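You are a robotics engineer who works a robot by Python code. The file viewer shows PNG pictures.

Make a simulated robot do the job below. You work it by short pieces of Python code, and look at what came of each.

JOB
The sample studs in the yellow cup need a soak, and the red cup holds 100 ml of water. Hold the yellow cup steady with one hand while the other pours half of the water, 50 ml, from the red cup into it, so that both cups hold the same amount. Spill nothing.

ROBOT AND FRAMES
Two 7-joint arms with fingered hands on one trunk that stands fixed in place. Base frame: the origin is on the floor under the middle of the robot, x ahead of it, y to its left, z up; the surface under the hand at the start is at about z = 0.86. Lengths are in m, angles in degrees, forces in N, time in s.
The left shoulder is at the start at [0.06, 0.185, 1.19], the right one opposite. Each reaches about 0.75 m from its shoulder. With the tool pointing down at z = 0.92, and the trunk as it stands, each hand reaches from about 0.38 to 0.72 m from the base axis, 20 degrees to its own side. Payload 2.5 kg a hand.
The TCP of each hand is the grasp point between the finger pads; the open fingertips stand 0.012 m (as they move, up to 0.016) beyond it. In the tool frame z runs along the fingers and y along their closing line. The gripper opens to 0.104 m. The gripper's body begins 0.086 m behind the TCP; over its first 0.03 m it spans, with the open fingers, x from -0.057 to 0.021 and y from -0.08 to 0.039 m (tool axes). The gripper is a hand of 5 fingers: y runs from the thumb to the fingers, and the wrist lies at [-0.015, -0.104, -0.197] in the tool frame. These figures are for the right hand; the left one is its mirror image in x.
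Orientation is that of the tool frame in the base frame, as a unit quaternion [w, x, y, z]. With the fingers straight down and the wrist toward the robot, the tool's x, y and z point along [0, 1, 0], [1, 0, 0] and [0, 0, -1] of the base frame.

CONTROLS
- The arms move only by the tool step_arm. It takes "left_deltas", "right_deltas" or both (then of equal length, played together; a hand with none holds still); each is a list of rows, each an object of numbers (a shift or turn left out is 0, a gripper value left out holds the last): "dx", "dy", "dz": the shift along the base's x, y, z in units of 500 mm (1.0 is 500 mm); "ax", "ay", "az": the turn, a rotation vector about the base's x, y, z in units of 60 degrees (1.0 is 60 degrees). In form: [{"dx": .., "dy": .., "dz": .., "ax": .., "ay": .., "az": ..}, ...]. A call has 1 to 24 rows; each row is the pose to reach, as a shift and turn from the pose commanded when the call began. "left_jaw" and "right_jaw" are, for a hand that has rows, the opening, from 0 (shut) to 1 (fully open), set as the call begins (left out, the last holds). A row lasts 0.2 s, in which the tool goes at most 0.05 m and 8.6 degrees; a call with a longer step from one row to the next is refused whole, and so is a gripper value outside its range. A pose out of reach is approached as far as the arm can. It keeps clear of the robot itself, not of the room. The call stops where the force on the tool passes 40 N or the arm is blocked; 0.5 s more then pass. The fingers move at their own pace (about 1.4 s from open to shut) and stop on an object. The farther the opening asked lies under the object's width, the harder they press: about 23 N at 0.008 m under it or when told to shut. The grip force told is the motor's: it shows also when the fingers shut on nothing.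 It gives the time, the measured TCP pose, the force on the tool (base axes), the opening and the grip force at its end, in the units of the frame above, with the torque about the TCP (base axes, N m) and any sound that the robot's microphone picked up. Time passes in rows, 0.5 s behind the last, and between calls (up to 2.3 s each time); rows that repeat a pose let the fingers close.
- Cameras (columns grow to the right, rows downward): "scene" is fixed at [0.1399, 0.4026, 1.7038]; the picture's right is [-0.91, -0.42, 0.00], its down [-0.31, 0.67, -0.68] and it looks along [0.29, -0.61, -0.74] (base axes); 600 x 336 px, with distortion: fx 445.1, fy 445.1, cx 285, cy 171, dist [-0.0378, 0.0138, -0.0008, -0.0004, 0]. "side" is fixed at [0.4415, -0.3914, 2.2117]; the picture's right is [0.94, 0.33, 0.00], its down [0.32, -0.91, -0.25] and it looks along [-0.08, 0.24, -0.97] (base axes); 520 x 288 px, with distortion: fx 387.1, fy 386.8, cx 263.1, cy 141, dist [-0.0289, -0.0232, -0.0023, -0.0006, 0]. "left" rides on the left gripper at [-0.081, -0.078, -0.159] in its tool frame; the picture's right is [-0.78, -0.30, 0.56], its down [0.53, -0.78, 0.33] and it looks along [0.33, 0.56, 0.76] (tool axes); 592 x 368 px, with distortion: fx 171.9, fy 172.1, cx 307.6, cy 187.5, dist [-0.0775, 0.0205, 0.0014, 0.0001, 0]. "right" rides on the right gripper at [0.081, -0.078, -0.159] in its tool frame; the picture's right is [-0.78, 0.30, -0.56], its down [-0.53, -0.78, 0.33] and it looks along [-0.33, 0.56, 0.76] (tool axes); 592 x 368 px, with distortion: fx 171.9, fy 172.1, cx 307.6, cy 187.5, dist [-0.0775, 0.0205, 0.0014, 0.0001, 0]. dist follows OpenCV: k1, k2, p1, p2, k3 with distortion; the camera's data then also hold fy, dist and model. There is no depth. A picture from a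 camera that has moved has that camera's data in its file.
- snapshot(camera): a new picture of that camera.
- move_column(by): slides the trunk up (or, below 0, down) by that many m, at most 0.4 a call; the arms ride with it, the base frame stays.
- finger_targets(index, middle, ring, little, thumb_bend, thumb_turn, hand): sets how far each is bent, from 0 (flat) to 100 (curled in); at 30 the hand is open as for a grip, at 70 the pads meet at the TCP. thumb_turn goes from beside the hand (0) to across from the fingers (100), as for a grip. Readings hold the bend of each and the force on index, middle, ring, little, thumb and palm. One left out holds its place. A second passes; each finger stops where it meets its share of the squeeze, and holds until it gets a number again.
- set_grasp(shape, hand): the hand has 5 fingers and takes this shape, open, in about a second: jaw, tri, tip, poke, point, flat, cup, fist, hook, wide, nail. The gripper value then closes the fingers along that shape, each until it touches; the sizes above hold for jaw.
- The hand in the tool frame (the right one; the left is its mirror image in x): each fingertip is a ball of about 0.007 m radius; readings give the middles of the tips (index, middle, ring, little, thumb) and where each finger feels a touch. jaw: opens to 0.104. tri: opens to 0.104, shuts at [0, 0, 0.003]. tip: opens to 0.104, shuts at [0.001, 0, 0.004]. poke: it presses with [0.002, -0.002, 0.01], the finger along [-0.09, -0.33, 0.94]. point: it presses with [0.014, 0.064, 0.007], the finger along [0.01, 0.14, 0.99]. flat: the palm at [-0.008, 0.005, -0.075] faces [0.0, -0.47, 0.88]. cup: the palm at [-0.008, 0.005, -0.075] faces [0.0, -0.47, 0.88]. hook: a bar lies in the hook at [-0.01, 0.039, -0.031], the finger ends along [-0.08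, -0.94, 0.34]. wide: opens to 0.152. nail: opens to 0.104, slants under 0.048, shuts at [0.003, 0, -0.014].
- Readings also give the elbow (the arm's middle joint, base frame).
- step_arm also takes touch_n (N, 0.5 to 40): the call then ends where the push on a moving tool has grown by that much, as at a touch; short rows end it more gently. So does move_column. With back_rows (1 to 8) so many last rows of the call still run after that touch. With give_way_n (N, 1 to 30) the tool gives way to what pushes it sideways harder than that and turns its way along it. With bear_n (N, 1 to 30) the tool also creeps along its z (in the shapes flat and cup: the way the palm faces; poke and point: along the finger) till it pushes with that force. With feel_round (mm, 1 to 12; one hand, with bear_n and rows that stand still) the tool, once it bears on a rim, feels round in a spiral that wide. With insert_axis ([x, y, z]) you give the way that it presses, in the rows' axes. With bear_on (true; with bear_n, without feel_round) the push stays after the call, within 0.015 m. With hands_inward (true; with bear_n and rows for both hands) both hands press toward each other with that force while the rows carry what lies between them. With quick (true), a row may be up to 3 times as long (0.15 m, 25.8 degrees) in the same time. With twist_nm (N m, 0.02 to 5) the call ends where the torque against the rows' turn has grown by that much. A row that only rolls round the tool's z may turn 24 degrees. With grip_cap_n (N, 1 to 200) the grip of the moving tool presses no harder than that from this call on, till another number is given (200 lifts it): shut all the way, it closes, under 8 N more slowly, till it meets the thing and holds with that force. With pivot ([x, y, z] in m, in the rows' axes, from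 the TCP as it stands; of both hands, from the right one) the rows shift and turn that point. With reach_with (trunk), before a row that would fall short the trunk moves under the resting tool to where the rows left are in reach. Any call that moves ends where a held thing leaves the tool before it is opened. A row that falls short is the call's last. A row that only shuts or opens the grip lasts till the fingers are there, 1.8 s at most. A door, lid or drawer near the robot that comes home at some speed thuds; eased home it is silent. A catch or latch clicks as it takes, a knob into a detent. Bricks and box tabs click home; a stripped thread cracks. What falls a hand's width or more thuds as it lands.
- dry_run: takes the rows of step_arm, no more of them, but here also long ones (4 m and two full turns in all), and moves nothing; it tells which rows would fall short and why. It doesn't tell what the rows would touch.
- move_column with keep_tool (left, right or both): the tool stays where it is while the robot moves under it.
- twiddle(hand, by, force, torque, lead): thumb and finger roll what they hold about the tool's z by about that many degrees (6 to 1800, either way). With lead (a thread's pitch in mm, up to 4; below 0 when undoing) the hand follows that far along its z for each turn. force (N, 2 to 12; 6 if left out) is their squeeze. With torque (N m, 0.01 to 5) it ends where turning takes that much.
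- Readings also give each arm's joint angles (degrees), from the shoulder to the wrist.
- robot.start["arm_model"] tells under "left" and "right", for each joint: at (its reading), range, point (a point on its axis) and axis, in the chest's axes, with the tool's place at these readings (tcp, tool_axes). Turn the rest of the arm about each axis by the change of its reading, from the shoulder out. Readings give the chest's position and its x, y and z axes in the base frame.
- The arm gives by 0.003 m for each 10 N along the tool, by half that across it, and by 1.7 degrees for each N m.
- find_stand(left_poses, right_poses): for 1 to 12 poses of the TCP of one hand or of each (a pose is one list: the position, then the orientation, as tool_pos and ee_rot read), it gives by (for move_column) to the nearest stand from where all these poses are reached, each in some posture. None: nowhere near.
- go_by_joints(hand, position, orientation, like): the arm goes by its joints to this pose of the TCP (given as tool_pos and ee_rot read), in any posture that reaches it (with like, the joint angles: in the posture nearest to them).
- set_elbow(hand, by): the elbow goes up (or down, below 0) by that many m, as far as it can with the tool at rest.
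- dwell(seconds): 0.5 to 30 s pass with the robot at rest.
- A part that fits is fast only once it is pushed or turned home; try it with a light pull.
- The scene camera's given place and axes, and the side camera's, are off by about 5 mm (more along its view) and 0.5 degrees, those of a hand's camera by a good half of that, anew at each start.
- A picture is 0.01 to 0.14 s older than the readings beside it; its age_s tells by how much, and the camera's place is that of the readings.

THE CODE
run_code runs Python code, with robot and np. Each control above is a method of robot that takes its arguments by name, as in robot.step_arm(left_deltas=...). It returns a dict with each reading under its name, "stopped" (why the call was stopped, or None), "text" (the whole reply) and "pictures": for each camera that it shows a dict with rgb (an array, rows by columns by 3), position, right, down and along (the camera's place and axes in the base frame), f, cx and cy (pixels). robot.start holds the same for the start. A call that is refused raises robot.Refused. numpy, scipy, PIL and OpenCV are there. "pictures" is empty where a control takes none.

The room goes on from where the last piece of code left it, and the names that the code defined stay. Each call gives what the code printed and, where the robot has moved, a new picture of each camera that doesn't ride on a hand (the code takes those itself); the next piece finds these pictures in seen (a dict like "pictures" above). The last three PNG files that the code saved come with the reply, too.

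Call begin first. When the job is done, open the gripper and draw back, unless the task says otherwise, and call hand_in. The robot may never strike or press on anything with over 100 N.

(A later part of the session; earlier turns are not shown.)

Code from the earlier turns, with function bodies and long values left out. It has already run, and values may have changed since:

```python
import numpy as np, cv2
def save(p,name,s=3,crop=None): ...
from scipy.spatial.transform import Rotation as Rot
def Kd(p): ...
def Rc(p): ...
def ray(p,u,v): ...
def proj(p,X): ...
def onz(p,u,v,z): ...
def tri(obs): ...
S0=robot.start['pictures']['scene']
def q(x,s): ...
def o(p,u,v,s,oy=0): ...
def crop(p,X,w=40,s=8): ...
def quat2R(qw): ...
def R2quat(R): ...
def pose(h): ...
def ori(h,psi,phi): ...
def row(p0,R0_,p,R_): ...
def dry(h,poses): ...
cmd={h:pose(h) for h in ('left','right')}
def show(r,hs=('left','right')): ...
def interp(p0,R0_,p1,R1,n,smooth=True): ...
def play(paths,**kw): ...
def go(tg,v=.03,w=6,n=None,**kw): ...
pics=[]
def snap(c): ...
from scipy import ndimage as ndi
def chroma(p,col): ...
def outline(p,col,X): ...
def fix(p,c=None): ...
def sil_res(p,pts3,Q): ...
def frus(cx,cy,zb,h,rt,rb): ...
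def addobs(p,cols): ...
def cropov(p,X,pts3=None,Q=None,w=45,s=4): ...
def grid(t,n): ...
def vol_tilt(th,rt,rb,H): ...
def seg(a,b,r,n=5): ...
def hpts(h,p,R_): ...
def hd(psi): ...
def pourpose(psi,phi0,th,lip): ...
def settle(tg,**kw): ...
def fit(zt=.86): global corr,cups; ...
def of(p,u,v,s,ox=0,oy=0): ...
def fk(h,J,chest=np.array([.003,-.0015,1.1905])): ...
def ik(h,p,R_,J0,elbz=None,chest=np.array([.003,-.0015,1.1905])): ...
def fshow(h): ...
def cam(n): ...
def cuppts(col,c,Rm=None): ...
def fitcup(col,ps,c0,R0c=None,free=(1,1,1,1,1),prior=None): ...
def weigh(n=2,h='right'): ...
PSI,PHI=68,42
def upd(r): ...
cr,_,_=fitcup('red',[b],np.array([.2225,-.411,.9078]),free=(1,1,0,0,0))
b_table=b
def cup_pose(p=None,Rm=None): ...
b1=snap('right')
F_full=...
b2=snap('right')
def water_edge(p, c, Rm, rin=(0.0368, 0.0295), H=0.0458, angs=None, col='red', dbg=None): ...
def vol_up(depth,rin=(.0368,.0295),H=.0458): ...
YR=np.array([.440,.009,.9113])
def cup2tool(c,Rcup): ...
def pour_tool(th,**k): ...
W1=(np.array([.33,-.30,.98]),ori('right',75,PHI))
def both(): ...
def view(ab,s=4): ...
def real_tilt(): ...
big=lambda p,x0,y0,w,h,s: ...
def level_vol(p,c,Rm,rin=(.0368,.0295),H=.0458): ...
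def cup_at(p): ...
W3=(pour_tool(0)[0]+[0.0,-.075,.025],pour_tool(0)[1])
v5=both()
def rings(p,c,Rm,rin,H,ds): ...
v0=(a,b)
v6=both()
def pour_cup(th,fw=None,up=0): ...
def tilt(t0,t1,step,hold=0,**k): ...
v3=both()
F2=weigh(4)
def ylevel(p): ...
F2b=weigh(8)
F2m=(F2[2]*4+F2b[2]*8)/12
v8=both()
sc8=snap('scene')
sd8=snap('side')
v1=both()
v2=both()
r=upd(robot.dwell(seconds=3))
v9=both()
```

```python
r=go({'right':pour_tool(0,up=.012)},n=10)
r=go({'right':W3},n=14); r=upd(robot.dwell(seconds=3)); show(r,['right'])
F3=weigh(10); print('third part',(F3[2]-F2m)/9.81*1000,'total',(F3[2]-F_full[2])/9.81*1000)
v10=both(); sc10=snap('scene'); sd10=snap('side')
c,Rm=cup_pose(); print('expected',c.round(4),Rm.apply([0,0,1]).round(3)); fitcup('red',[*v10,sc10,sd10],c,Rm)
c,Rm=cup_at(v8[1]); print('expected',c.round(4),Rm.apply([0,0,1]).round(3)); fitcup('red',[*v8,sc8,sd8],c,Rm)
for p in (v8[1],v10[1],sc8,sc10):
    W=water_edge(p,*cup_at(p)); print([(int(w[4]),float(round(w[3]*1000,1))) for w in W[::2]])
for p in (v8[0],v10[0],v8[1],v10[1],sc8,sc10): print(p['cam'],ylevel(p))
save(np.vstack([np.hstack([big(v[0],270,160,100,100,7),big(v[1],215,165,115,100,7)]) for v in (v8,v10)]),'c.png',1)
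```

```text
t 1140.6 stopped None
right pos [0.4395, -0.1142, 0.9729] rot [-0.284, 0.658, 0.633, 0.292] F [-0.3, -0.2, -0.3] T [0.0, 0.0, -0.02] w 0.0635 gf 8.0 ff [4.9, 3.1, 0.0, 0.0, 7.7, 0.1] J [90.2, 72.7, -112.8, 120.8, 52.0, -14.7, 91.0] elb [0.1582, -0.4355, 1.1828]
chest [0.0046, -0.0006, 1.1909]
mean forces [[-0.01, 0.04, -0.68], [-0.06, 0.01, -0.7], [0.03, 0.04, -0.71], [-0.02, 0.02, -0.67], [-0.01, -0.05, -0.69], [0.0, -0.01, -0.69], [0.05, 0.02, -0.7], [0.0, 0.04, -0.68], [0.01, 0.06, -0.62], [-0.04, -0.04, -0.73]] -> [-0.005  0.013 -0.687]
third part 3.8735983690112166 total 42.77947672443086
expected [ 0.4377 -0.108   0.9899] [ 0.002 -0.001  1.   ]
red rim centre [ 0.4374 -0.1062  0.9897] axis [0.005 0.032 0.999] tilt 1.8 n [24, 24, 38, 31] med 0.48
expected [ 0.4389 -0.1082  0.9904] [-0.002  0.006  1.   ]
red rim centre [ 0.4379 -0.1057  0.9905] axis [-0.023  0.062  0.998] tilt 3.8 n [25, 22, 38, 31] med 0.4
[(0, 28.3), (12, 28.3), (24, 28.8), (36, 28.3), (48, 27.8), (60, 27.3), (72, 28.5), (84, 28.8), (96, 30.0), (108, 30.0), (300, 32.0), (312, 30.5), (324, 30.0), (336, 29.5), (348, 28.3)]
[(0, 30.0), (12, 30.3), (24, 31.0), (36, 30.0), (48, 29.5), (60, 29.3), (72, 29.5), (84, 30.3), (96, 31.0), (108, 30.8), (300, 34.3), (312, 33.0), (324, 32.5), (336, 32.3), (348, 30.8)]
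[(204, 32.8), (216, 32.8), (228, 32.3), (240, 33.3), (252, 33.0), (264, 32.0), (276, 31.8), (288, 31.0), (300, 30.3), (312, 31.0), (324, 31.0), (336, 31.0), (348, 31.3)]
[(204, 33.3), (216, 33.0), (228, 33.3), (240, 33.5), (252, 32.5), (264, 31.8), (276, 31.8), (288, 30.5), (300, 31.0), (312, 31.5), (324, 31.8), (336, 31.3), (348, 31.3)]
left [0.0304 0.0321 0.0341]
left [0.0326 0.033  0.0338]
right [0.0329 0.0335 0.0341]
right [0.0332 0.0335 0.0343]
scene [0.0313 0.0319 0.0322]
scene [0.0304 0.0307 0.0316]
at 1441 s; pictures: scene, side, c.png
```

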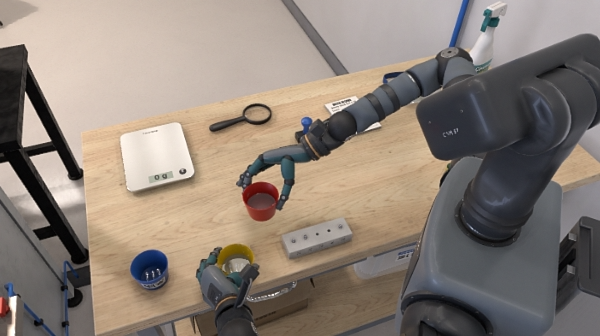

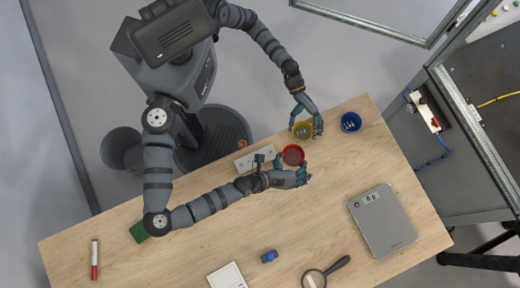

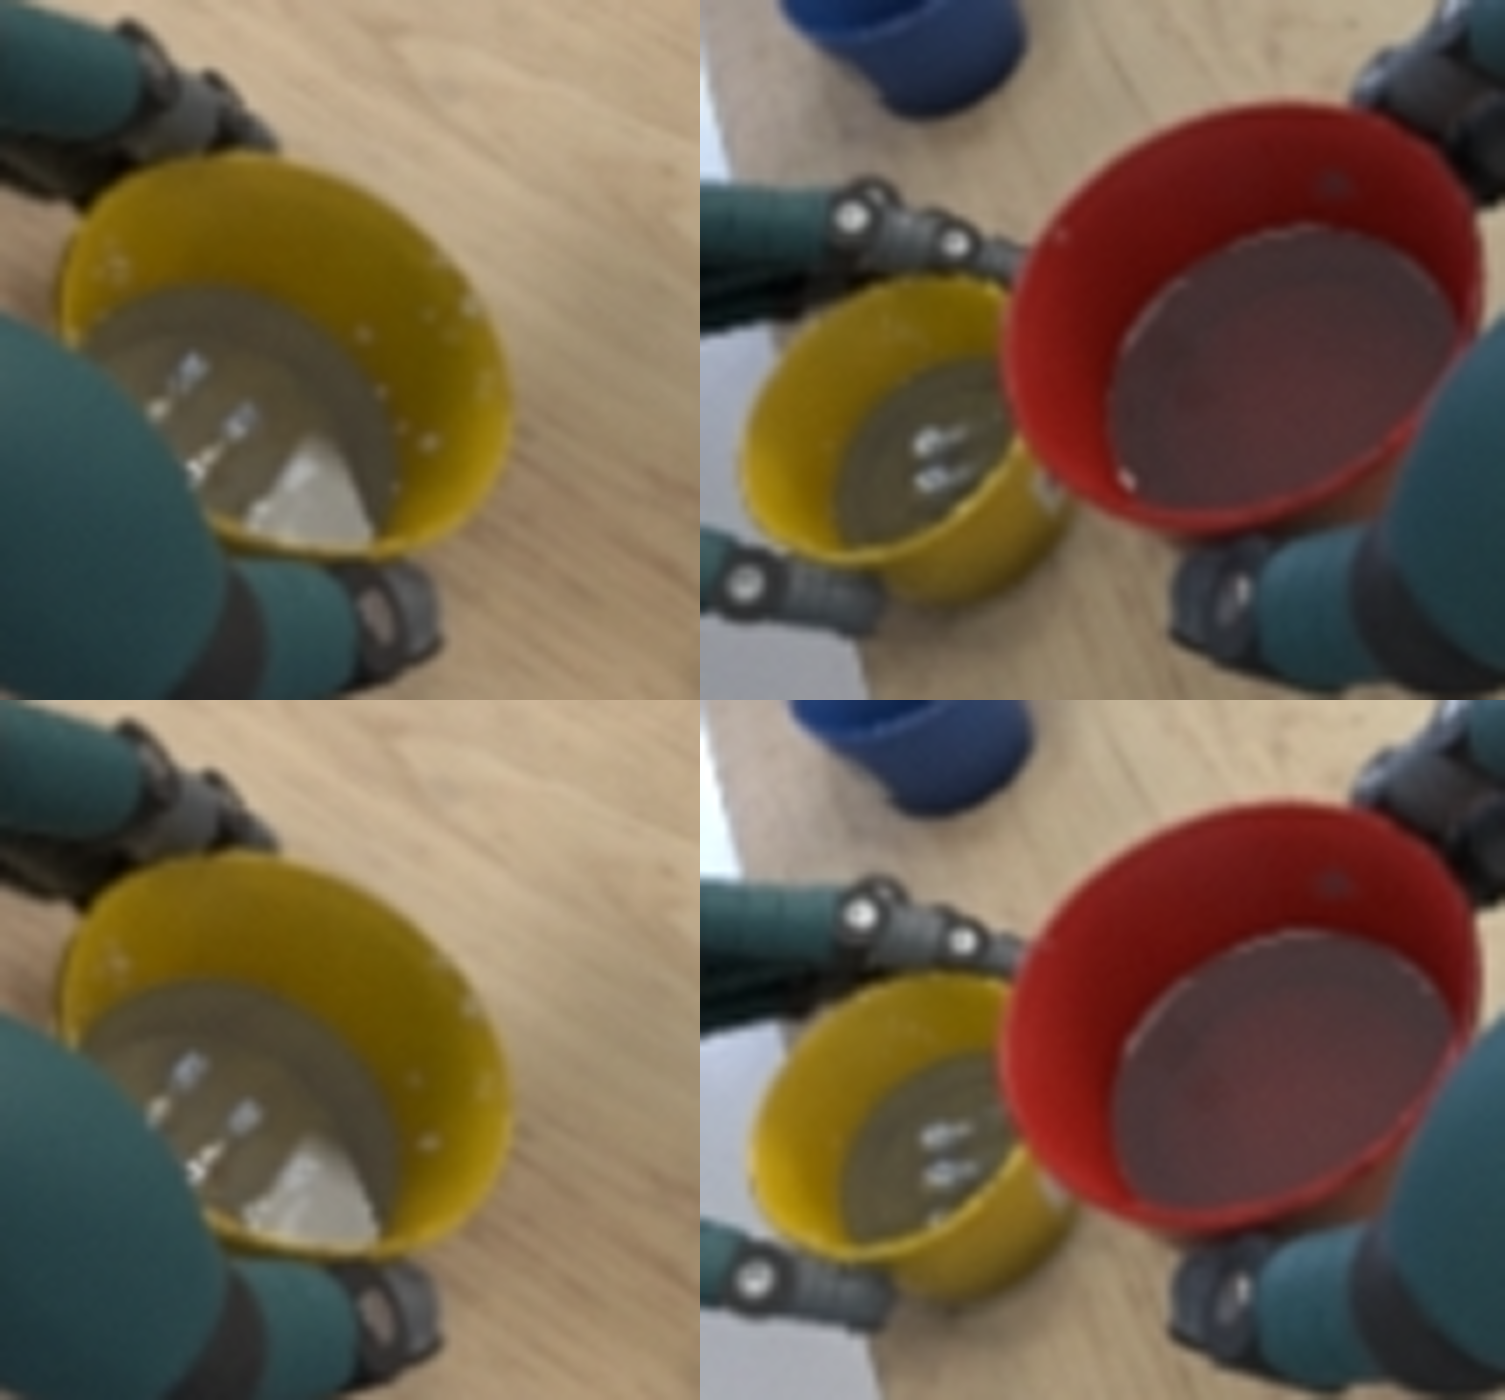

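```python
def edge_depths(rgb,pf,c,Rm,rin,H,angs,col,d0,d1):
    a=rgb.astype(float); a=(a/255)**2.2
    sig=(a[...,0]-a[...,2]) if col=='red' else (a[...,1]-a[...,2])
    out=[]
    for a_ in angs:
        d=np.linspace(d0,d1,200); pr=0
        for da in (-4,-2,0,2,4):
            rr=rin[0]+(rin[1]-rin[0])*d/H
            P=Rm.apply(np.c_[rr*np.cos(np.radians(a_+da)),rr*np.sin(np.radians(a_+da)),-d])+c
            uv=proj(pf,P); ch=sig/(a.sum(2)+.02)
            pr=pr+ndi.map_coordinates(ch,[uv[:,1],uv[:,0]],order=3)
        g=ndi.gaussian_filter1d(pr,4,order=1); out.append(d[g.argmin()])
    return np.array(out)
pf=fix(b_table); res={}
angs=np.arange(-20,81,10)
for n,p in (('table',b_table),('b1',b1),('b2',b2),('v5',v5[1]),('v8',v8[1]),('v10',v10[1])):
    rim=edge_depths(255-p['rgb']*0+0 if False else p['rgb'],pf,cr,Rot.identity(),(.0368,.0295),.0458,angs,'red',.006,.04)
    # outer rim position along the same profile
    a=(p['rgb']/255.)**2.2; ch=(a[...,0]-a[...,1])/(a.sum(2)+.02); top=[]
    for a_ in angs:
        d=np.linspace(-.008,.005,100); rr=.0368-.0073*d/.0458
        uv=proj(pf,np.c_[rr*np.cos(np.radians(a_)),rr*np.sin(np.radians(a_)),-d]+cr)
        top.append(d[ndi.gaussian_filter1d(ndi.map_coordinates(ch,[uv[:,1],uv[:,0]],order=3),3,order=1).argmax()])
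    res[n]=(np.median(rim),np.median(top)); print(n,(rim*1000).round(1),'med',round(np.median(rim)*1000,2),'top',round(np.median(top)*1000,2))
pl=fix(v8[0]); angs=np.arange(-90,21,10)
lefts=[p for p in pics if p['cam']=='left' and abs(p['state']['left_grip_width']-.0715)<.002]
for p in lefts:
    e=edge_depths(p['rgb'],pl,YR,Rot.identity(),(.0355,.0285),.0493,angs,'yellow',.018,.056)
    print(p['state']['time'],(e*1000).round(1),round(np.median(e)*1000,2))
```

```text
table [15.9 15.2 15.4 15.6 15.7 15.6 15.9 16.1 15.7 15.9 15.9] med 15.74 top -0.38
b1 [16.1 15.2 15.4 15.7 16.1 15.7 16.1 16.1 15.9 16.1 16.1] med 16.08 top -0.52
b2 [15.9 15.2 15.2 15.7 15.9 15.7 15.9 15.9 15.7 15.9 16.1] med 15.91 top -0.52
v5 [22.7 20.2 20.2 20.  20.4 20.4 19.7 19.7 19.2 19.5 20.4] med 20.18 top -1.04
v8 [29.2 27.5 27.7 27.5 27.7 27.7 27.2 26.8 26.5 26.7 27.5] med 27.53 top -1.7
v10 [30.3 29.2 28.6 28.6 28.6 28.7 28.2 27.9 27.5 27.5 28.4] med 28.55 top -1.7
72.2 [33.7 40.5 44.7 42.6 43.6 44.5 38.2 55.  54.9 46.6 54.9 54.3] 44.64
289.7 [55.  44.2 41.5 40.9 42.3 43.2 47.4 54.9 54.9 47.4 54.7 54.5] 47.41
294.9 [31.  44.2 39.8 42.8 42.3 41.5 37.7 54.9 54.9 40.9 46.3 54.3] 42.54
300.0 [48.  45.9 45.3 44.9 45.1 45.7 44.  45.5 46.6 47.  47.6 48.4] 45.78
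302.9 [35.6 38.2 41.3 41.7 41.9 37.7 42.4 43.2 43.2 43.6 44.4 45.7] 42.16
305.8 [40.  40.5 40.3 40.5 41.3 41.5 42.1 42.1 43.2 43.4 44.  43.4] 41.77
366.6 [40.2 40.5 40.7 40.9 41.1 41.5 41.9 42.1 42.6 43.4 44.  43.6] 41.68
465.8 [40.2 40.3 40.9 40.9 41.5 41.9 42.1 42.3 43.  43.2 43.6 44. ] 41.96
714.3 [40.7 41.1 40.7 41.1 41.5 41.7 42.3 42.3 42.8 43.2 43.8 44.4] 41.96
717.4 [40.2 40.5 40.9 40.7 41.3 41.5 42.1 42.1 42.8 43.  43.4 44. ] 41.77
722.2 [22.8 35.  28.9 31.9 35.  32.5 35.9 36.5 36.9 37.3 38.1 35.8] 35.38
725.1 [30.8 31.7 31.9 31.6 32.5 32.1 33.3 33.5 33.5 34.  34.4 35.4] 32.89
735.9 [31.7 31.4 32.1 32.3 32.3 32.5 32.7 33.1 33.3 34.  34.8 35. ] 32.61
1105.0 [31.  31.9 32.5 32.7 32.5 32.7 32.9 33.5 33.5 34.2 35.  35.9] 32.8
1118.7 [31.  28.9 31.6 31.9 33.3 50.7 34.  32.5 32.3 32.9 33.5 34.4] 32.7
1121.6 [29.8 30.  30.8 31.7 40.7 32.9 31.4 31.6 31.4 32.3 32.7 33.8] 31.65
1131.9 [29.8 30.  30.6 30.8 31.  31.2 31.4 31.7 32.1 32.5 33.1 34.6] 31.27
1440.6 [30.6 30.8 31.2 31.4 31.6 31.6 31.4 32.1 32.3 32.5 33.8 34.4] 31.56
at 1441 s; pictures: none, as the robot has not moved
```

```python
cmd['right']=pose('right')
r=go({'right':pour_tool(12,up=.009)},n=18); r=upd(robot.dwell(seconds=1)); print(real_tilt())
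cmd['right']=pose('right')
r=tilt(12,35,1.0); print(real_tilt(), (pour_cup(35)[0]+pour_cup(35)[1].apply(hd(PSI)*.0375)).round(4))
assert not r['stopped']
txt=dry('right',[pour_tool(t) for t in (42,47.2,48)]); print(txt); assert txt.startswith('every row')
r=tilt(35,47.2,.8); print(r['time'],r['stopped'],real_tilt()); v1=both()
r=upd(robot.dwell(seconds=2)); print(r['time'],r['right_mean force'],r['left_mean force'],real_tilt()); v2=both()
r=tilt(47.2,30,1.5); r=upd(robot.dwell(seconds=2))
r=tilt(30,12,1.5); r=upd(robot.dwell(seconds=3)); v11=both(); show(r)
def ylev(p):
    e=edge_depths(p['rgb'],pl,YR,Rot.identity(),(.0355,.0285),.0493,np.arange(-90,21,10),'yellow',.018,.056); return (e*1000).round(1),round(np.median(e)*1000,2)
print(ylev(v9[0]),ylev(v11[0]))
save(np.vstack([view(v1),view(v2),view(v11)]),'c.png',1)
```

```text
(np.float64(12.09), array([0.4415, 0.0068, 0.968 ]))
(np.float64(34.93), array([0.4411, 0.0226, 0.9485])) [0.4415 0.0225 0.9484]
every row is in reach
right fingertips at the last pose, as now bent (base frame): [[0.481, -0.011, 0.957], [0.476, -0.029, 0.955], [0.514, -0.049, 0.966], [0.509, -0.067, 0.988], [0.402, -0.013, 0.958]]
1455.1 None (np.float64(46.89), array([0.4411, 0.0256, 0.9413]))
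1458.0 [0.05, 0.01, -0.56] [0.03, 0.18, 0.14] (np.float64(46.89), array([0.441 , 0.0256, 0.9413]))
t 1469.3 stopped None
left pos [0.4354, 0.0101, 0.897] rot [0.326, 0.625, 0.629, -0.329] F [0.2, 0.4, -0.2] T [0.01, -0.01, 0.01] w 0.0715 gf 6.7 ff [3.9, 2.5, 0.0, 0.0, 6.2, 0.1] J [10.1, 33.0, -29.9, 111.5, 48.9, -39.8, 51.3] elb [0.1193, 0.3234, 0.9688]
right pos [0.4413, -0.0405, 0.9608] rot [-0.218, 0.684, 0.66, 0.22] F [-0.4, -0.3, -0.5] T [0.0, -0.01, 0.01] w 0.0636 gf 7.8 ff [4.9, 2.9, 0.1, 0.0, 7.7, 0.1] J [86.3, 54.2, -104.4, 124.1, 36.3, -41.2, 109.3] elb [0.2334, -0.3901, 1.1783]
chest [0.0031, -0.0001, 1.1909]
(array([29.8, 30. , 30.6, 30.8, 31. , 31.2, 31.4, 31.7, 32.1, 32.5, 33.1,
       34.6]), np.float64(31.27)) (array([28.1, 28.5, 28.7, 28.5, 28.9, 29.3, 29.6, 29.8, 30. , 30.4, 31.2,
       31.9]), np.float64(29.46))
at 1469 s; pictures: scene, side, c.png
```

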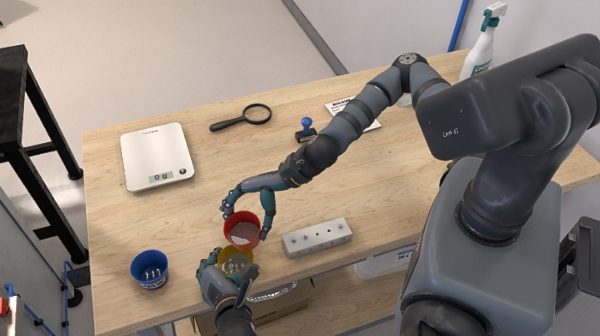

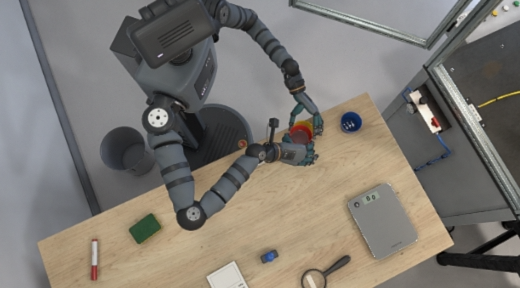

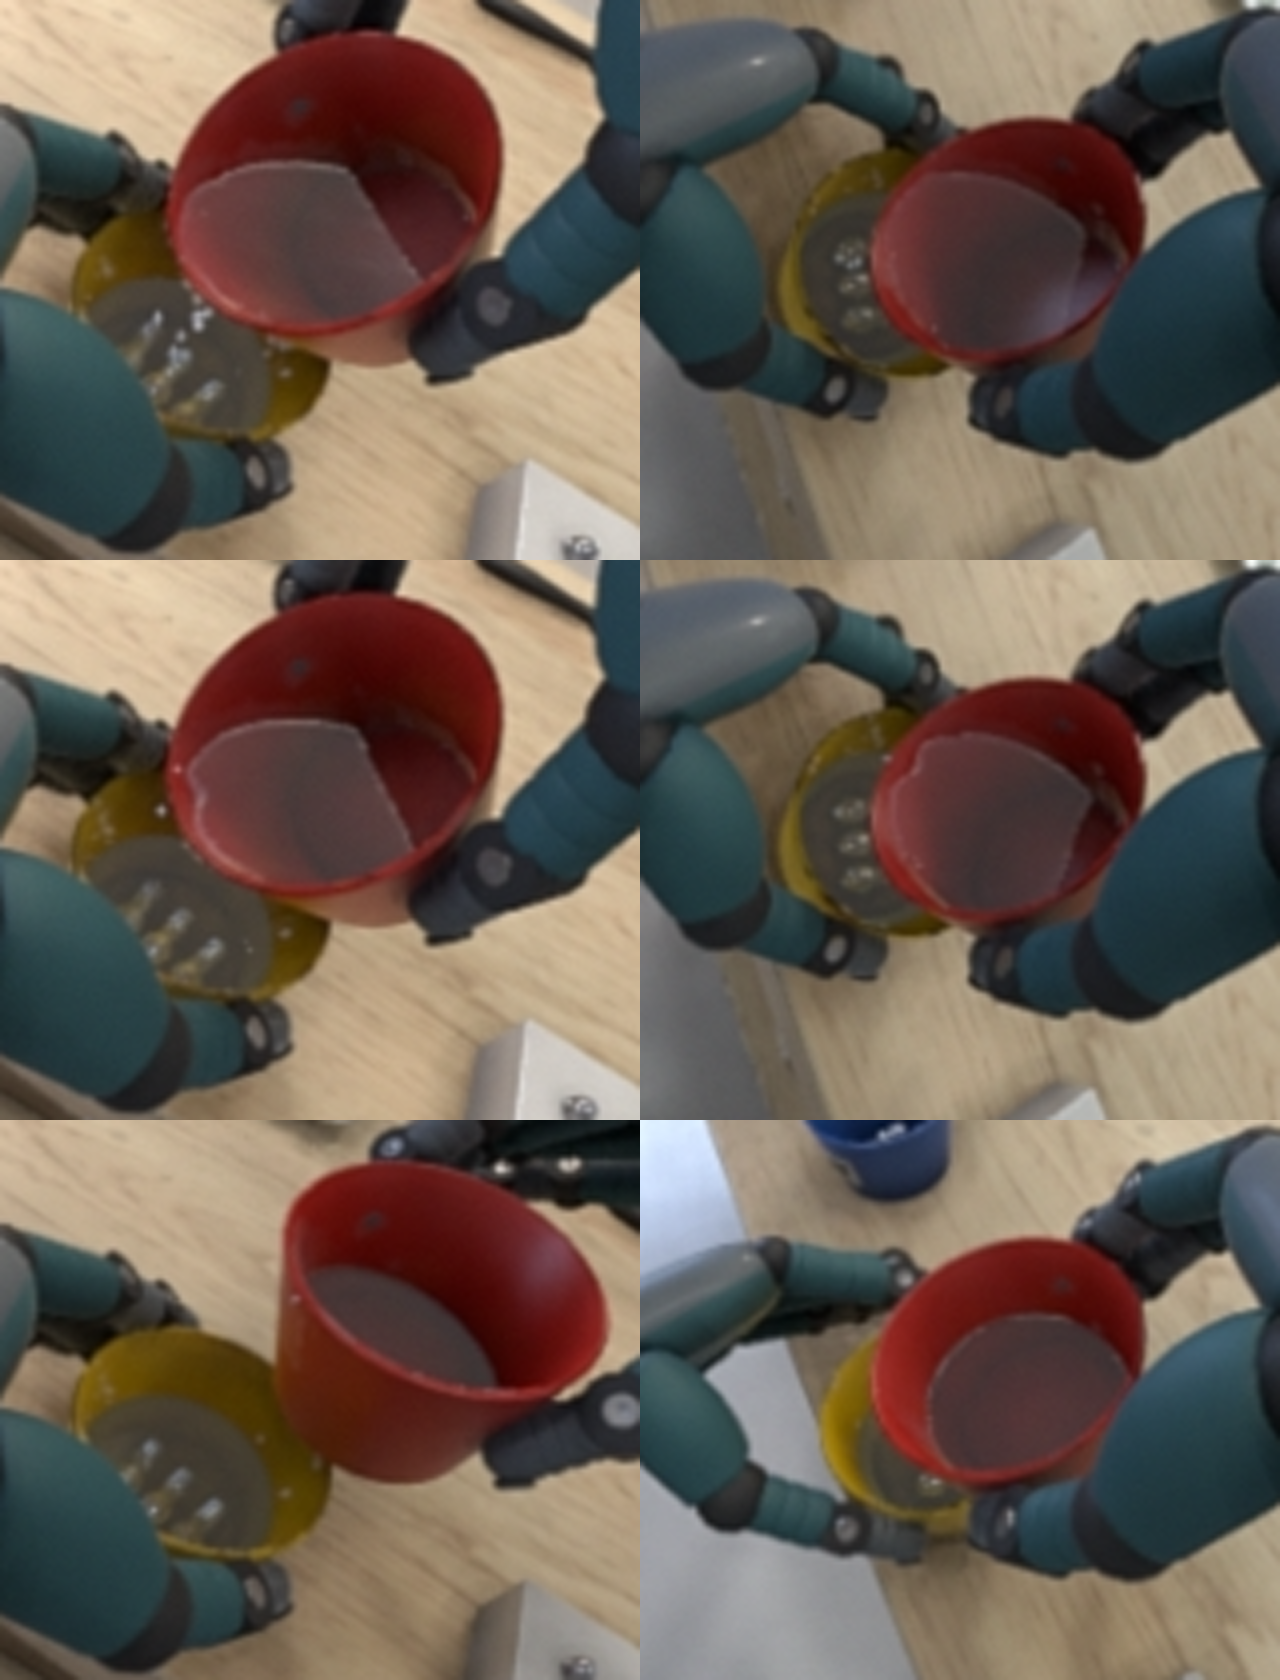

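```python
r=go({'right':pour_tool(0,up=.012)},n=10); r=upd(robot.dwell(seconds=2))
r=go({'right':W3},n=14); r=upd(robot.dwell(seconds=3)); show(r,['right'])
F4=weigh(10); print('fourth part',(F4[2]-F3[2])/9.81*1000,'total',(F4[2]-F_full[2])/9.81*1000)
v12=both(); sc12=snap('scene'); sd12=snap('side')
e=edge_depths(v12[1]['rgb'],pf,cr,Rot.identity(),(.0368,.0295),.0458,np.arange(-20,81,10),'red',.006,.04); print((e*1000).round(1),np.median(e),vol_up(np.median(e)),vol_up(.0159))
print(ylev(v12[0]))
c,Rm=cup_pose(); print('expected',c.round(4),Rm.apply([0,0,1]).round(3)); cN,RN,_=fitcup('red',[*v12,sc12,sd12],c,Rm)
save(np.hstack([big(sc12,190,170,120,120,7),big(v12[0],270,130,120,120,7)]),'d.png',1)
```

```text
t 1480.0 stopped None
right pos [0.4408, -0.1143, 0.975] rot [-0.284, 0.657, 0.635, 0.291] F [0.4, -0.5, -1.0] T [-0.05, 0.01, -0.02] w 0.0634 gf 7.6 ff [5.0, 3.0, 0.1, 0.0, 7.6, 0.0] J [93.4, 72.0, -116.3, 120.3, 51.8, -13.8, 91.9] elb [0.161, -0.4377, 1.1881]
chest [0.0035, -0.0006, 1.1919]
mean forces [[-0.03, -0.04, -0.67], [0.01, 0.0, -0.64], [0.04, -0.04, -0.59], [-0.01, -0.02, -0.67], [-0.01, 0.0, -0.63], [-0.01, -0.07, -0.61], [0.05, -0.01, -0.63], [-0.01, -0.01, -0.63], [0.0, -0.04, -0.63], [-0.01, -0.03, -0.59]] -> [ 0.002 -0.026 -0.629]
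fourth part 5.91233435270133 total 48.69181107713219
[32.7 30.9 30.6 30.6 30.6 30.8 30.3 29.6 29.2 29.4 30.3] 0.030603015075376883 45.05297822672578 95.66288689513391
(array([28.7, 29.3, 28.9, 28.9, 29.3, 29.3, 29.3, 29.6, 29.8, 30.8, 31.2,
       32.1]), np.float64(29.27))
expected [ 0.4389 -0.108   0.9919] [0.002 0.001 1.   ]
red rim centre [ 0.4391 -0.1055  0.9916] axis [-0.004  0.032  0.999] tilt 1.8 n [26, 24, 39, 30] med 0.59
at 1780 s; pictures: scene, side, d.png
```

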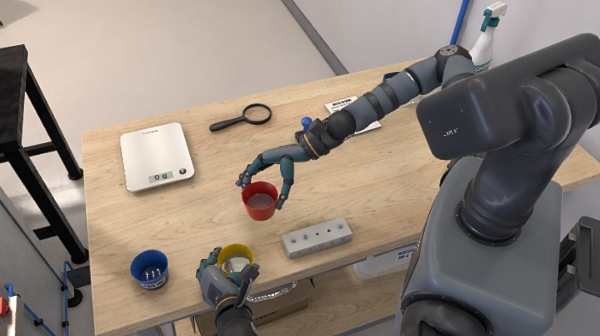

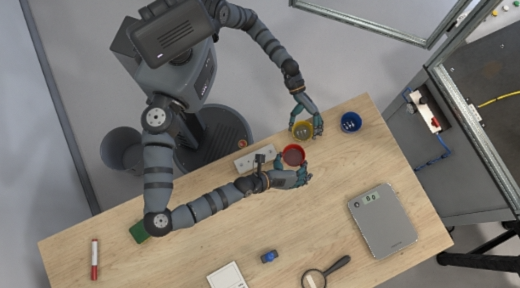

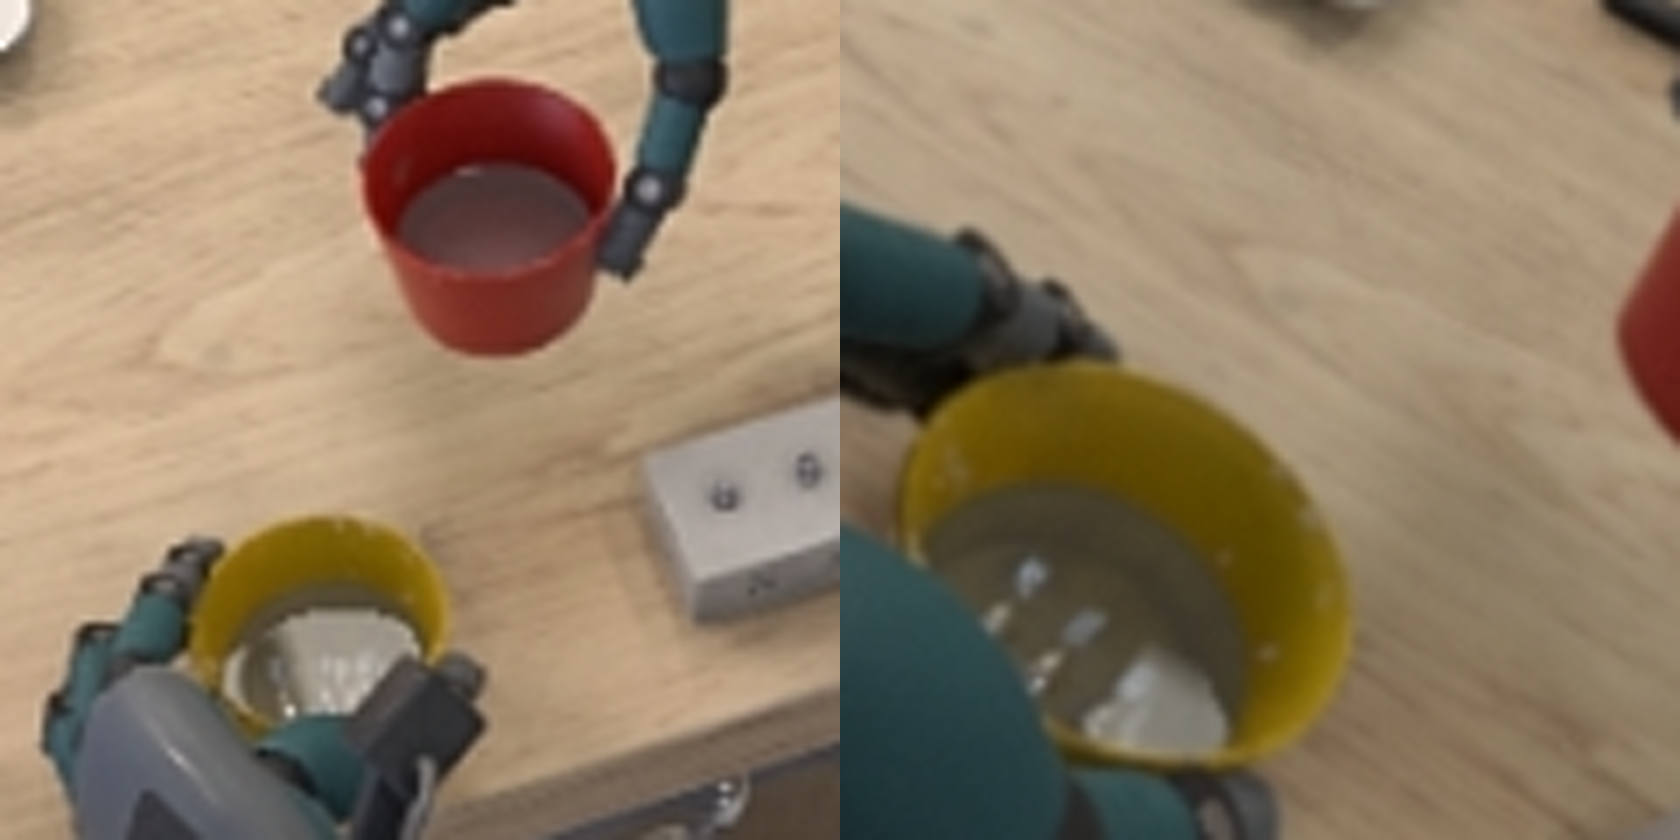

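```python
RG2=ori('right',PSI,41); Pdown=np.array([.2212,-.4175,.8908])
txt=dry('right',[W1,(Pdown+[0,0,.06],RG2),(Pdown,RG2)]); print(txt); assert txt.startswith('every row')
cmd['right']=pose('right')
r=go({'right':W1},n=22); show(r,['right'])
assert not r['stopped']
cmd['right']=pose('right')
r=go({'right':(Pdown+[0,0,.05],RG2)},n=20); show(r,['right']); fshow('right')
print(dry('right',[(Pdown,RG2),(Pdown-hd(PSI)*.03+[0,0,.06],RG2)]))
```

```text
every row is in reach
right fingertips at the last pose, as now bent (base frame): [[0.259, -0.424, 0.892], [0.251, -0.433, 0.876], [0.28, -0.465, 0.871], [0.264, -0.49, 0.871], [0.184, -0.398, 0.889]]
t 1784.9 stopped None
right pos [0.3296, -0.2989, 0.9764] rot [-0.25, 0.723, 0.558, 0.323] F [0.0, 0.5, -0.8] T [0.01, 0.02, 0.0] w 0.0633 gf 7.1 ff [4.8, 3.0, 0.0, 0.1, 7.5, 0.0] J [104.9, 122.8, -119.9, 123.4, 116.5, -32.7, 9.2] elb [-0.0658, -0.4209, 1.1474]
chest [0.0019, -0.0016, 1.1919]
t 1789.1 stopped None
right pos [0.221, -0.4175, 0.9421] rot [-0.233, 0.756, 0.507, 0.342] F [0.4, -0.5, 0.0] T [-0.03, 0.01, -0.04] w 0.0632 gf 7.4 ff [4.8, 3.0, 0.1, 0.0, 7.5, 0.0] J [108.6, 142.2, -117.1, 101.7, 131.8, -56.9, -20.6] elb [-0.1247, -0.3642, 1.1202]
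chest [0.0004, -0.0021, 1.1917]
right bend [46.0, 49.0, 21.0, 15.0, 47.0, 98.0] ff [4.8, 3.0, 0.1, 0.0, 7.5, 0.0] w 0.0632 gf 7.4 tips [[0.0074, 0.0384, 0.0037], [-0.0119, 0.0332, 0.0061], [-0.0286, 0.0735, -0.0045], [-0.0487, 0.0679, -0.027], [0.0022, -0.0406, 0.0028]] {'right_touch': [[0.0078, 0.0326, 0.005], [-0.0097, 0.0285, 0.0059], None, None, [0.0043, -0.0357, 0.0041]]}
[[0.2595, -0.4249, 0.945], [0.2505, -0.433, 0.9289], [0.2806, -0.4657, 0.9231], [0.264, -0.4916, 0.9228], [0.1847, -0.3989, 0.9421]]
every row is in reach
right fingertips at the last pose, as now bent (base frame): [[0.248, -0.453, 0.955], [0.239, -0.461, 0.939], [0.269, -0.495, 0.934], [0.253, -0.52, 0.934], [0.174, -0.427, 0.951]]
at 1789 s; pictures: scene, side
```

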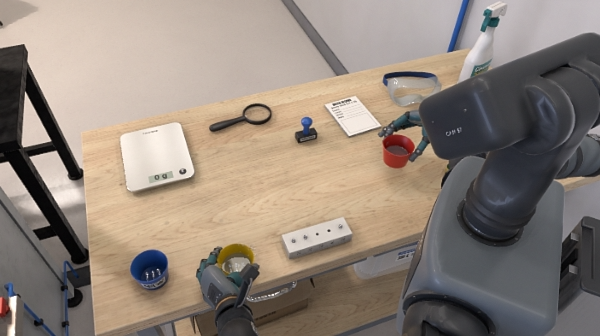

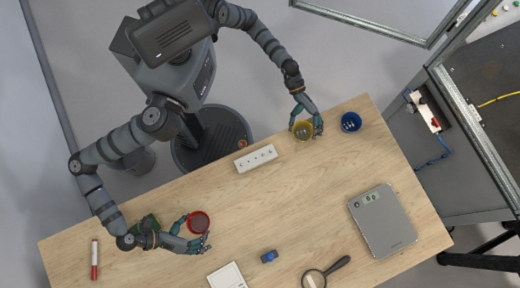

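```python
cmd['right']=pose('right')
r=go({'right':(Pdown+[0,0,.006],RG2)},n=10); 
for k in range(9):
    r=upd(robot.dwell(seconds=3)); fz=r['right_mean force'][2]; print(r['right_tool_pos'],r['right_mean force'],r['right_finger forces'])
    if fz>-.15 or r['right_tool_pos'][2]<.888: break
    p,Rm=cmd['right']; r=play({'right':[(p-[0,0,.0006],Rm),(p-[0,0,.0012],Rm)]})
fshow('right')
```

```text
[0.2217, -0.4178, 0.897] [0.1, -0.06, -0.61] [4.7, 3.0, 0.1, 0.0, 7.4, 0.1]
[0.22, -0.4179, 0.8967] [0.0, 0.09, -0.61] [4.8, 3.0, 0.0, 0.1, 7.5, 0.0]
[0.2213, -0.4188, 0.8939] [-0.07, 0.06, -0.48] [4.8, 3.0, 0.0, 0.1, 7.4, 0.0]
[0.2219, -0.4176, 0.8933] [0.04, 0.1, -0.52] [4.7, 3.0, 0.0, 0.0, 7.6, 0.0]
[0.2204, -0.4187, 0.8924] [0.14, 0.01, -0.66] [4.8, 3.0, 0.0, 0.1, 7.5, 0.0]
[0.2199, -0.4176, 0.8925] [0.08, 0.08, -0.75] [4.8, 3.0, 0.0, 0.0, 7.5, 0.1]
[0.2198, -0.4181, 0.8895] [-0.18, -0.09, -0.61] [4.8, 2.9, 0.0, 0.0, 7.5, 0.0]
[0.2203, -0.4194, 0.8892] [0.15, 0.39, 1.25] [4.5, 2.8, 0.1, 0.0, 7.5, 0.0]
right bend [46.0, 49.0, 21.0, 15.0, 47.0, 98.0] ff [4.5, 2.8, 0.1, 0.0, 7.5, 0.0] w 0.0632 gf 7.7 tips [[0.0074, 0.0384, 0.0037], [-0.0112, 0.0335, 0.0061], [-0.0286, 0.0735, -0.0045], [-0.0487, 0.0679, -0.027], [0.0022, -0.0406, 0.0028]] {'right_touch': [[0.0077, 0.0324, 0.0048], [-0.0096, 0.0287, 0.0067], None, None, [0.0043, -0.0351, 0.0047]]}
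[[0.2587, -0.4268, 0.8926], [0.2504, -0.4346, 0.877], [0.2802, -0.4677, 0.8711], [0.2636, -0.4935, 0.8706], [0.184, -0.4008, 0.8887]]
at 1820 s; pictures: scene, side
```

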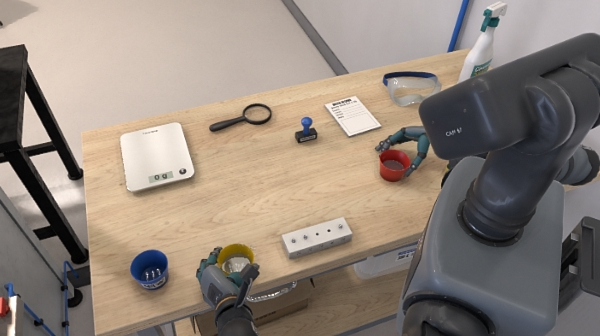

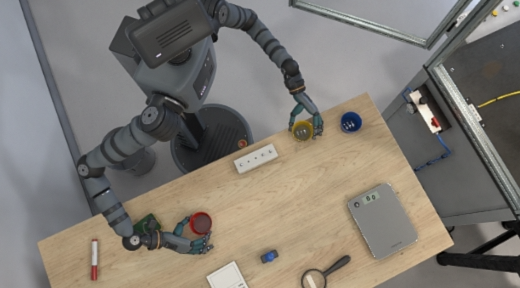

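```python
for h,T1 in (('right',dict(index=42,middle=44,thumb_bend=41)),('left',dict(index=35,middle=37,thumb_bend=44))):
    r=upd(robot.finger_targets(hand=h,**T1)); r=upd(robot.dwell(seconds=1.5)); fshow(h)
    r=upd(robot.finger_targets(hand=h,index=27,middle=27,thumb_bend=28)); r=upd(robot.dwell(seconds=2.5)); fshow(h)
v13=both(); save(np.hstack([big(v13[0],240,130,160,160,5),big(v13[1],210,130,160,160,5)]),'c.png',1)
```

```text
right bend [42.0, 44.0, 21.0, 15.0, 46.0, 98.0] ff [0.0, 0.0, 0.1, 0.0, 0.1, 0.0] w 0.074 gf 0.0 tips [[0.006, 0.0434, 0.0045], [-0.0104, 0.0403, 0.0039], [-0.0286, 0.0735, -0.0045], [-0.0487, 0.0679, -0.027], [0.0014, -0.0452, 0.004]] {}
[[0.2632, -0.4291, 0.8907], [0.2562, -0.4383, 0.8787], [0.28, -0.4678, 0.8707], [0.2634, -0.4936, 0.8702], [0.18, -0.3986, 0.8871]]
right bend [27.0, 27.0, 21.0, 15.0, 23.0, 99.0] ff [0.0, 0.1, 0.1, 0.1, 0.0, 0.0] w 0.1086 gf 0.0 tips [[0.0058, 0.0624, 0.0005], [-0.0112, 0.0634, 0.0027], [-0.0286, 0.0735, -0.0045], [-0.0487, 0.0679, -0.027], [-0.0018, -0.0614, 0.0007]] {}
[[0.2796, -0.4392, 0.8933], [0.277, -0.4484, 0.879], [0.28, -0.4678, 0.8707], [0.2634, -0.4936, 0.8702], [0.1632, -0.3967, 0.8867]]
left bend [39.0, 37.0, 24.0, 15.0, 55.0, 97.0] ff [0.2, 0.0, 0.1, 0.1, 0.0, 0.0] w 0.0732 gf 0.1 tips [[-0.0059, 0.0486, 0.0036], [0.0113, 0.0505, 0.0038], [0.0281, 0.068, -0.0035], [0.0476, 0.0673, -0.0257], [-0.004, -0.0408, 0.0018]] {}
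[[0.4832, 0.0033, 0.9003], [0.485, 0.0129, 0.886], [0.5024, 0.0285, 0.8762], [0.5015, 0.0579, 0.8729], [0.3938, 0.0055, 0.9005]]
left bend [29.0, 27.0, 24.0, 15.0, 37.0, 97.0] ff [0.0, 0.0, 0.0, 0.1, 0.0, 0.0] w 0.1045 gf 0.0 tips [[-0.0065, 0.0589, 0.0034], [0.0117, 0.0641, 0.0028], [0.0281, 0.068, -0.0035], [0.0476, 0.0673, -0.0257], [-0.0014, -0.0606, 0.0004]] {}
[[0.4934, 0.0031, 0.9008], [0.4985, 0.014, 0.8862], [0.5023, 0.0285, 0.8762], [0.5014, 0.0579, 0.8729], [0.3739, 0.0081, 0.8993]]
at 1833 s; pictures: scene, side, c.png
```

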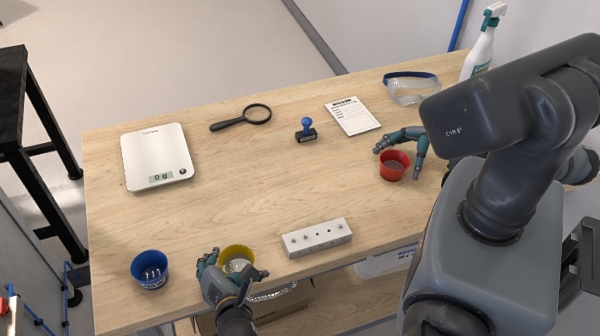

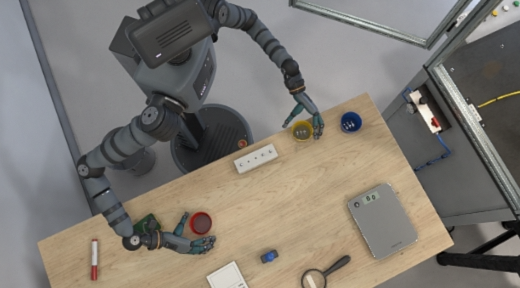

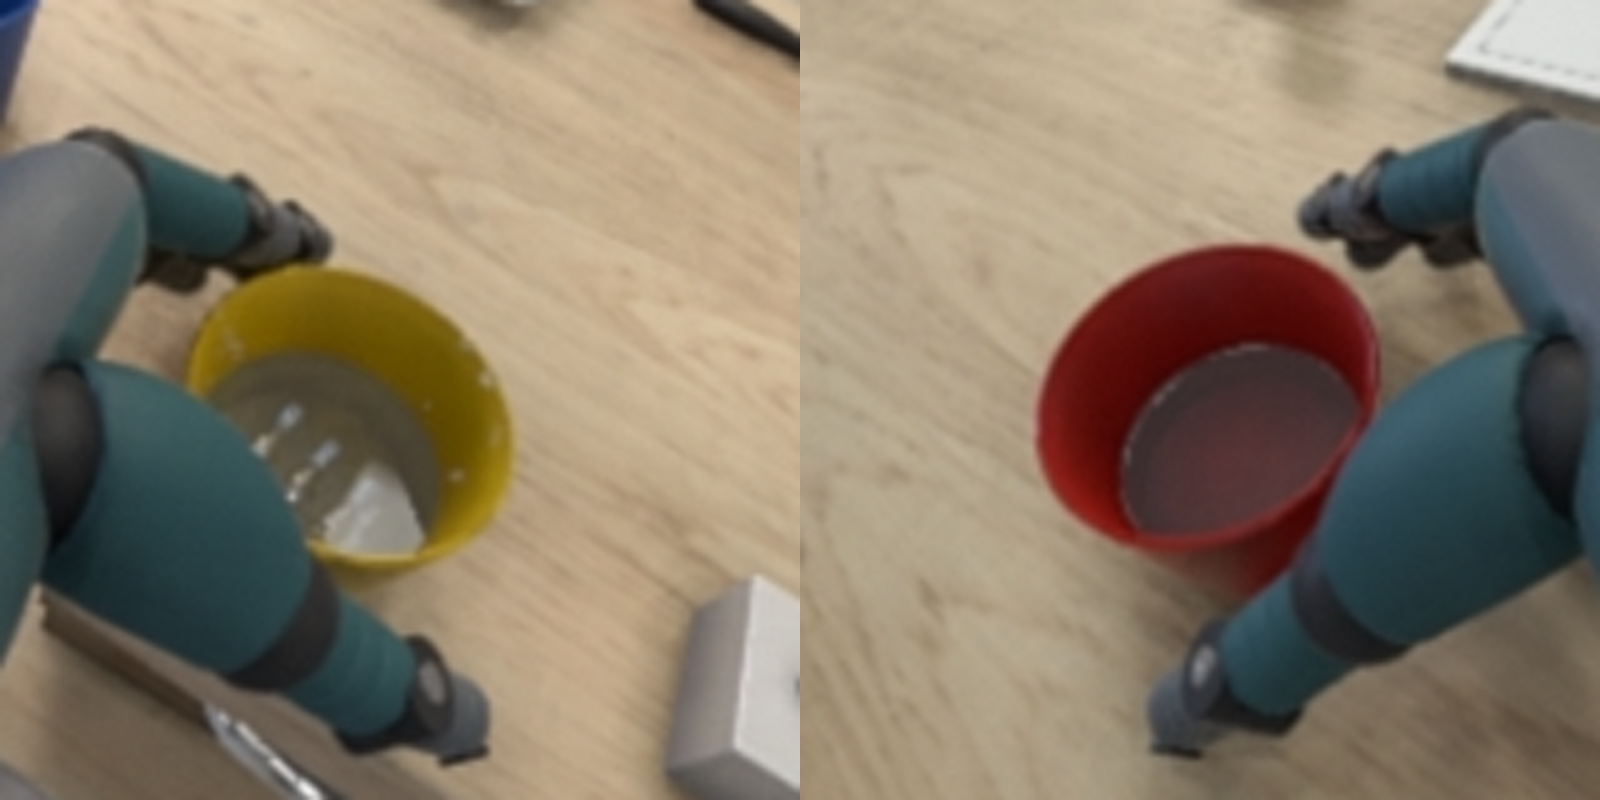

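```python
cmd['right']=pose('right');cmd['left']=pose('left')
pr,Rr=cmd['right'];pL,RLc=cmd['left']
r=go({'right':(pr-hd(PSI)*.025+[0,0,.055],Rr),'left':(pL+[.004,.04,.05],RLc)},n=12); show(r)
assert not r['stopped']
tg={'right':([.30,-.44,1.08],ori('right',80,60)),'left':([.49,.10,1.08],ori('left',-85,55))}
for h in tg: print(dry(h,[(np.array(tg[h][0]),tg[h][1])]).split('\n')[0])
r=go(tg,n=14); r=upd(robot.dwell(seconds=2)); show(r)
v14=both(); scE=snap('scene'); sdE=snap('side')
fitcup('red',[v14[1],scE,sdE],np.array([.2225,-.411,.9078])); fitcup('yellow',[*v14,scE,sdE],YR)
save(np.vstack([v14[0]['rgb'],v14[1]['rgb']]),'hands.png',2)
save(np.vstack([np.hstack([big(p,190,210,110,100,6),big(p,345,120,110,100,6)]) for p in (S0,scE)]),'d.png',1)
```

```text
t 1836.4 stopped None
left pos [0.4385, 0.0476, 0.9488] rot [0.326, 0.624, 0.629, -0.329] F [0.7, -0.6, 0.6] T [0.01, 0.0, 0.0] w 0.1009 gf 0.0 ff [0.0, 0.0, 0.0, 0.0, 0.0, 0.0] J [13.1, 41.6, -24.4, 116.5, 59.0, -44.3, 52.5] elb [0.1271, 0.3587, 0.9948]
right pos [0.2104, -0.4411, 0.9437] rot [-0.229, 0.754, 0.509, 0.346] F [-0.6, 0.0, 0.2] T [-0.01, -0.02, 0.0] w 0.1076 gf 0.0 ff [0.0, 0.1, 0.0, 0.1, 0.0, 0.0] J [110.0, 141.0, -115.7, 95.0, 133.4, -61.8, -23.7] elb [-0.12, -0.3671, 1.1152]
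chest [0.0003, -0.0019, 1.1917]
every row is in reach
every row is in reach
t 1841.7 stopped None
left pos [0.4914, 0.102, 1.08] rot [0.224, 0.645, 0.701, -0.205] F [0.9, 0.5, -0.9] T [0.0, 0.0, -0.02] w 0.0997 gf 0.1 ff [0.0, 0.0, 0.0, 0.0, 0.0, 0.1] J [50.2, 42.2, -27.1, 114.7, 59.6, -81.9, 62.9] elb [0.2308, 0.3619, 1.0721]
right pos [0.3016, -0.439, 1.0795] rot [-0.166, 0.739, 0.62, 0.203] F [0.1, 0.6, -0.9] T [0.01, 0.01, 0.04] w 0.1076 gf 0.1 ff [0.1, 0.0, 0.0, 0.1, 0.0, 0.0] J [93.9, 119.1, -80.9, 100.4, 122.4, -68.1, -1.2] elb [-0.0539, -0.4318, 1.1882]
chest [0.0036, -0.0013, 1.1915]
red rim centre [ 0.2231 -0.4098  0.908 ] axis [ 0.006 -0.003  1.   ] tilt 0.4 n [44, 48, 30] med 0.28
yellow rim centre [0.4371 0.0088 0.911 ] axis [-0.035 -0.003  0.999] tilt 2.0 n [35, 34, 36, 32] med 0.58
at 1842 s; pictures: scene, side, hands.png, d.png
```

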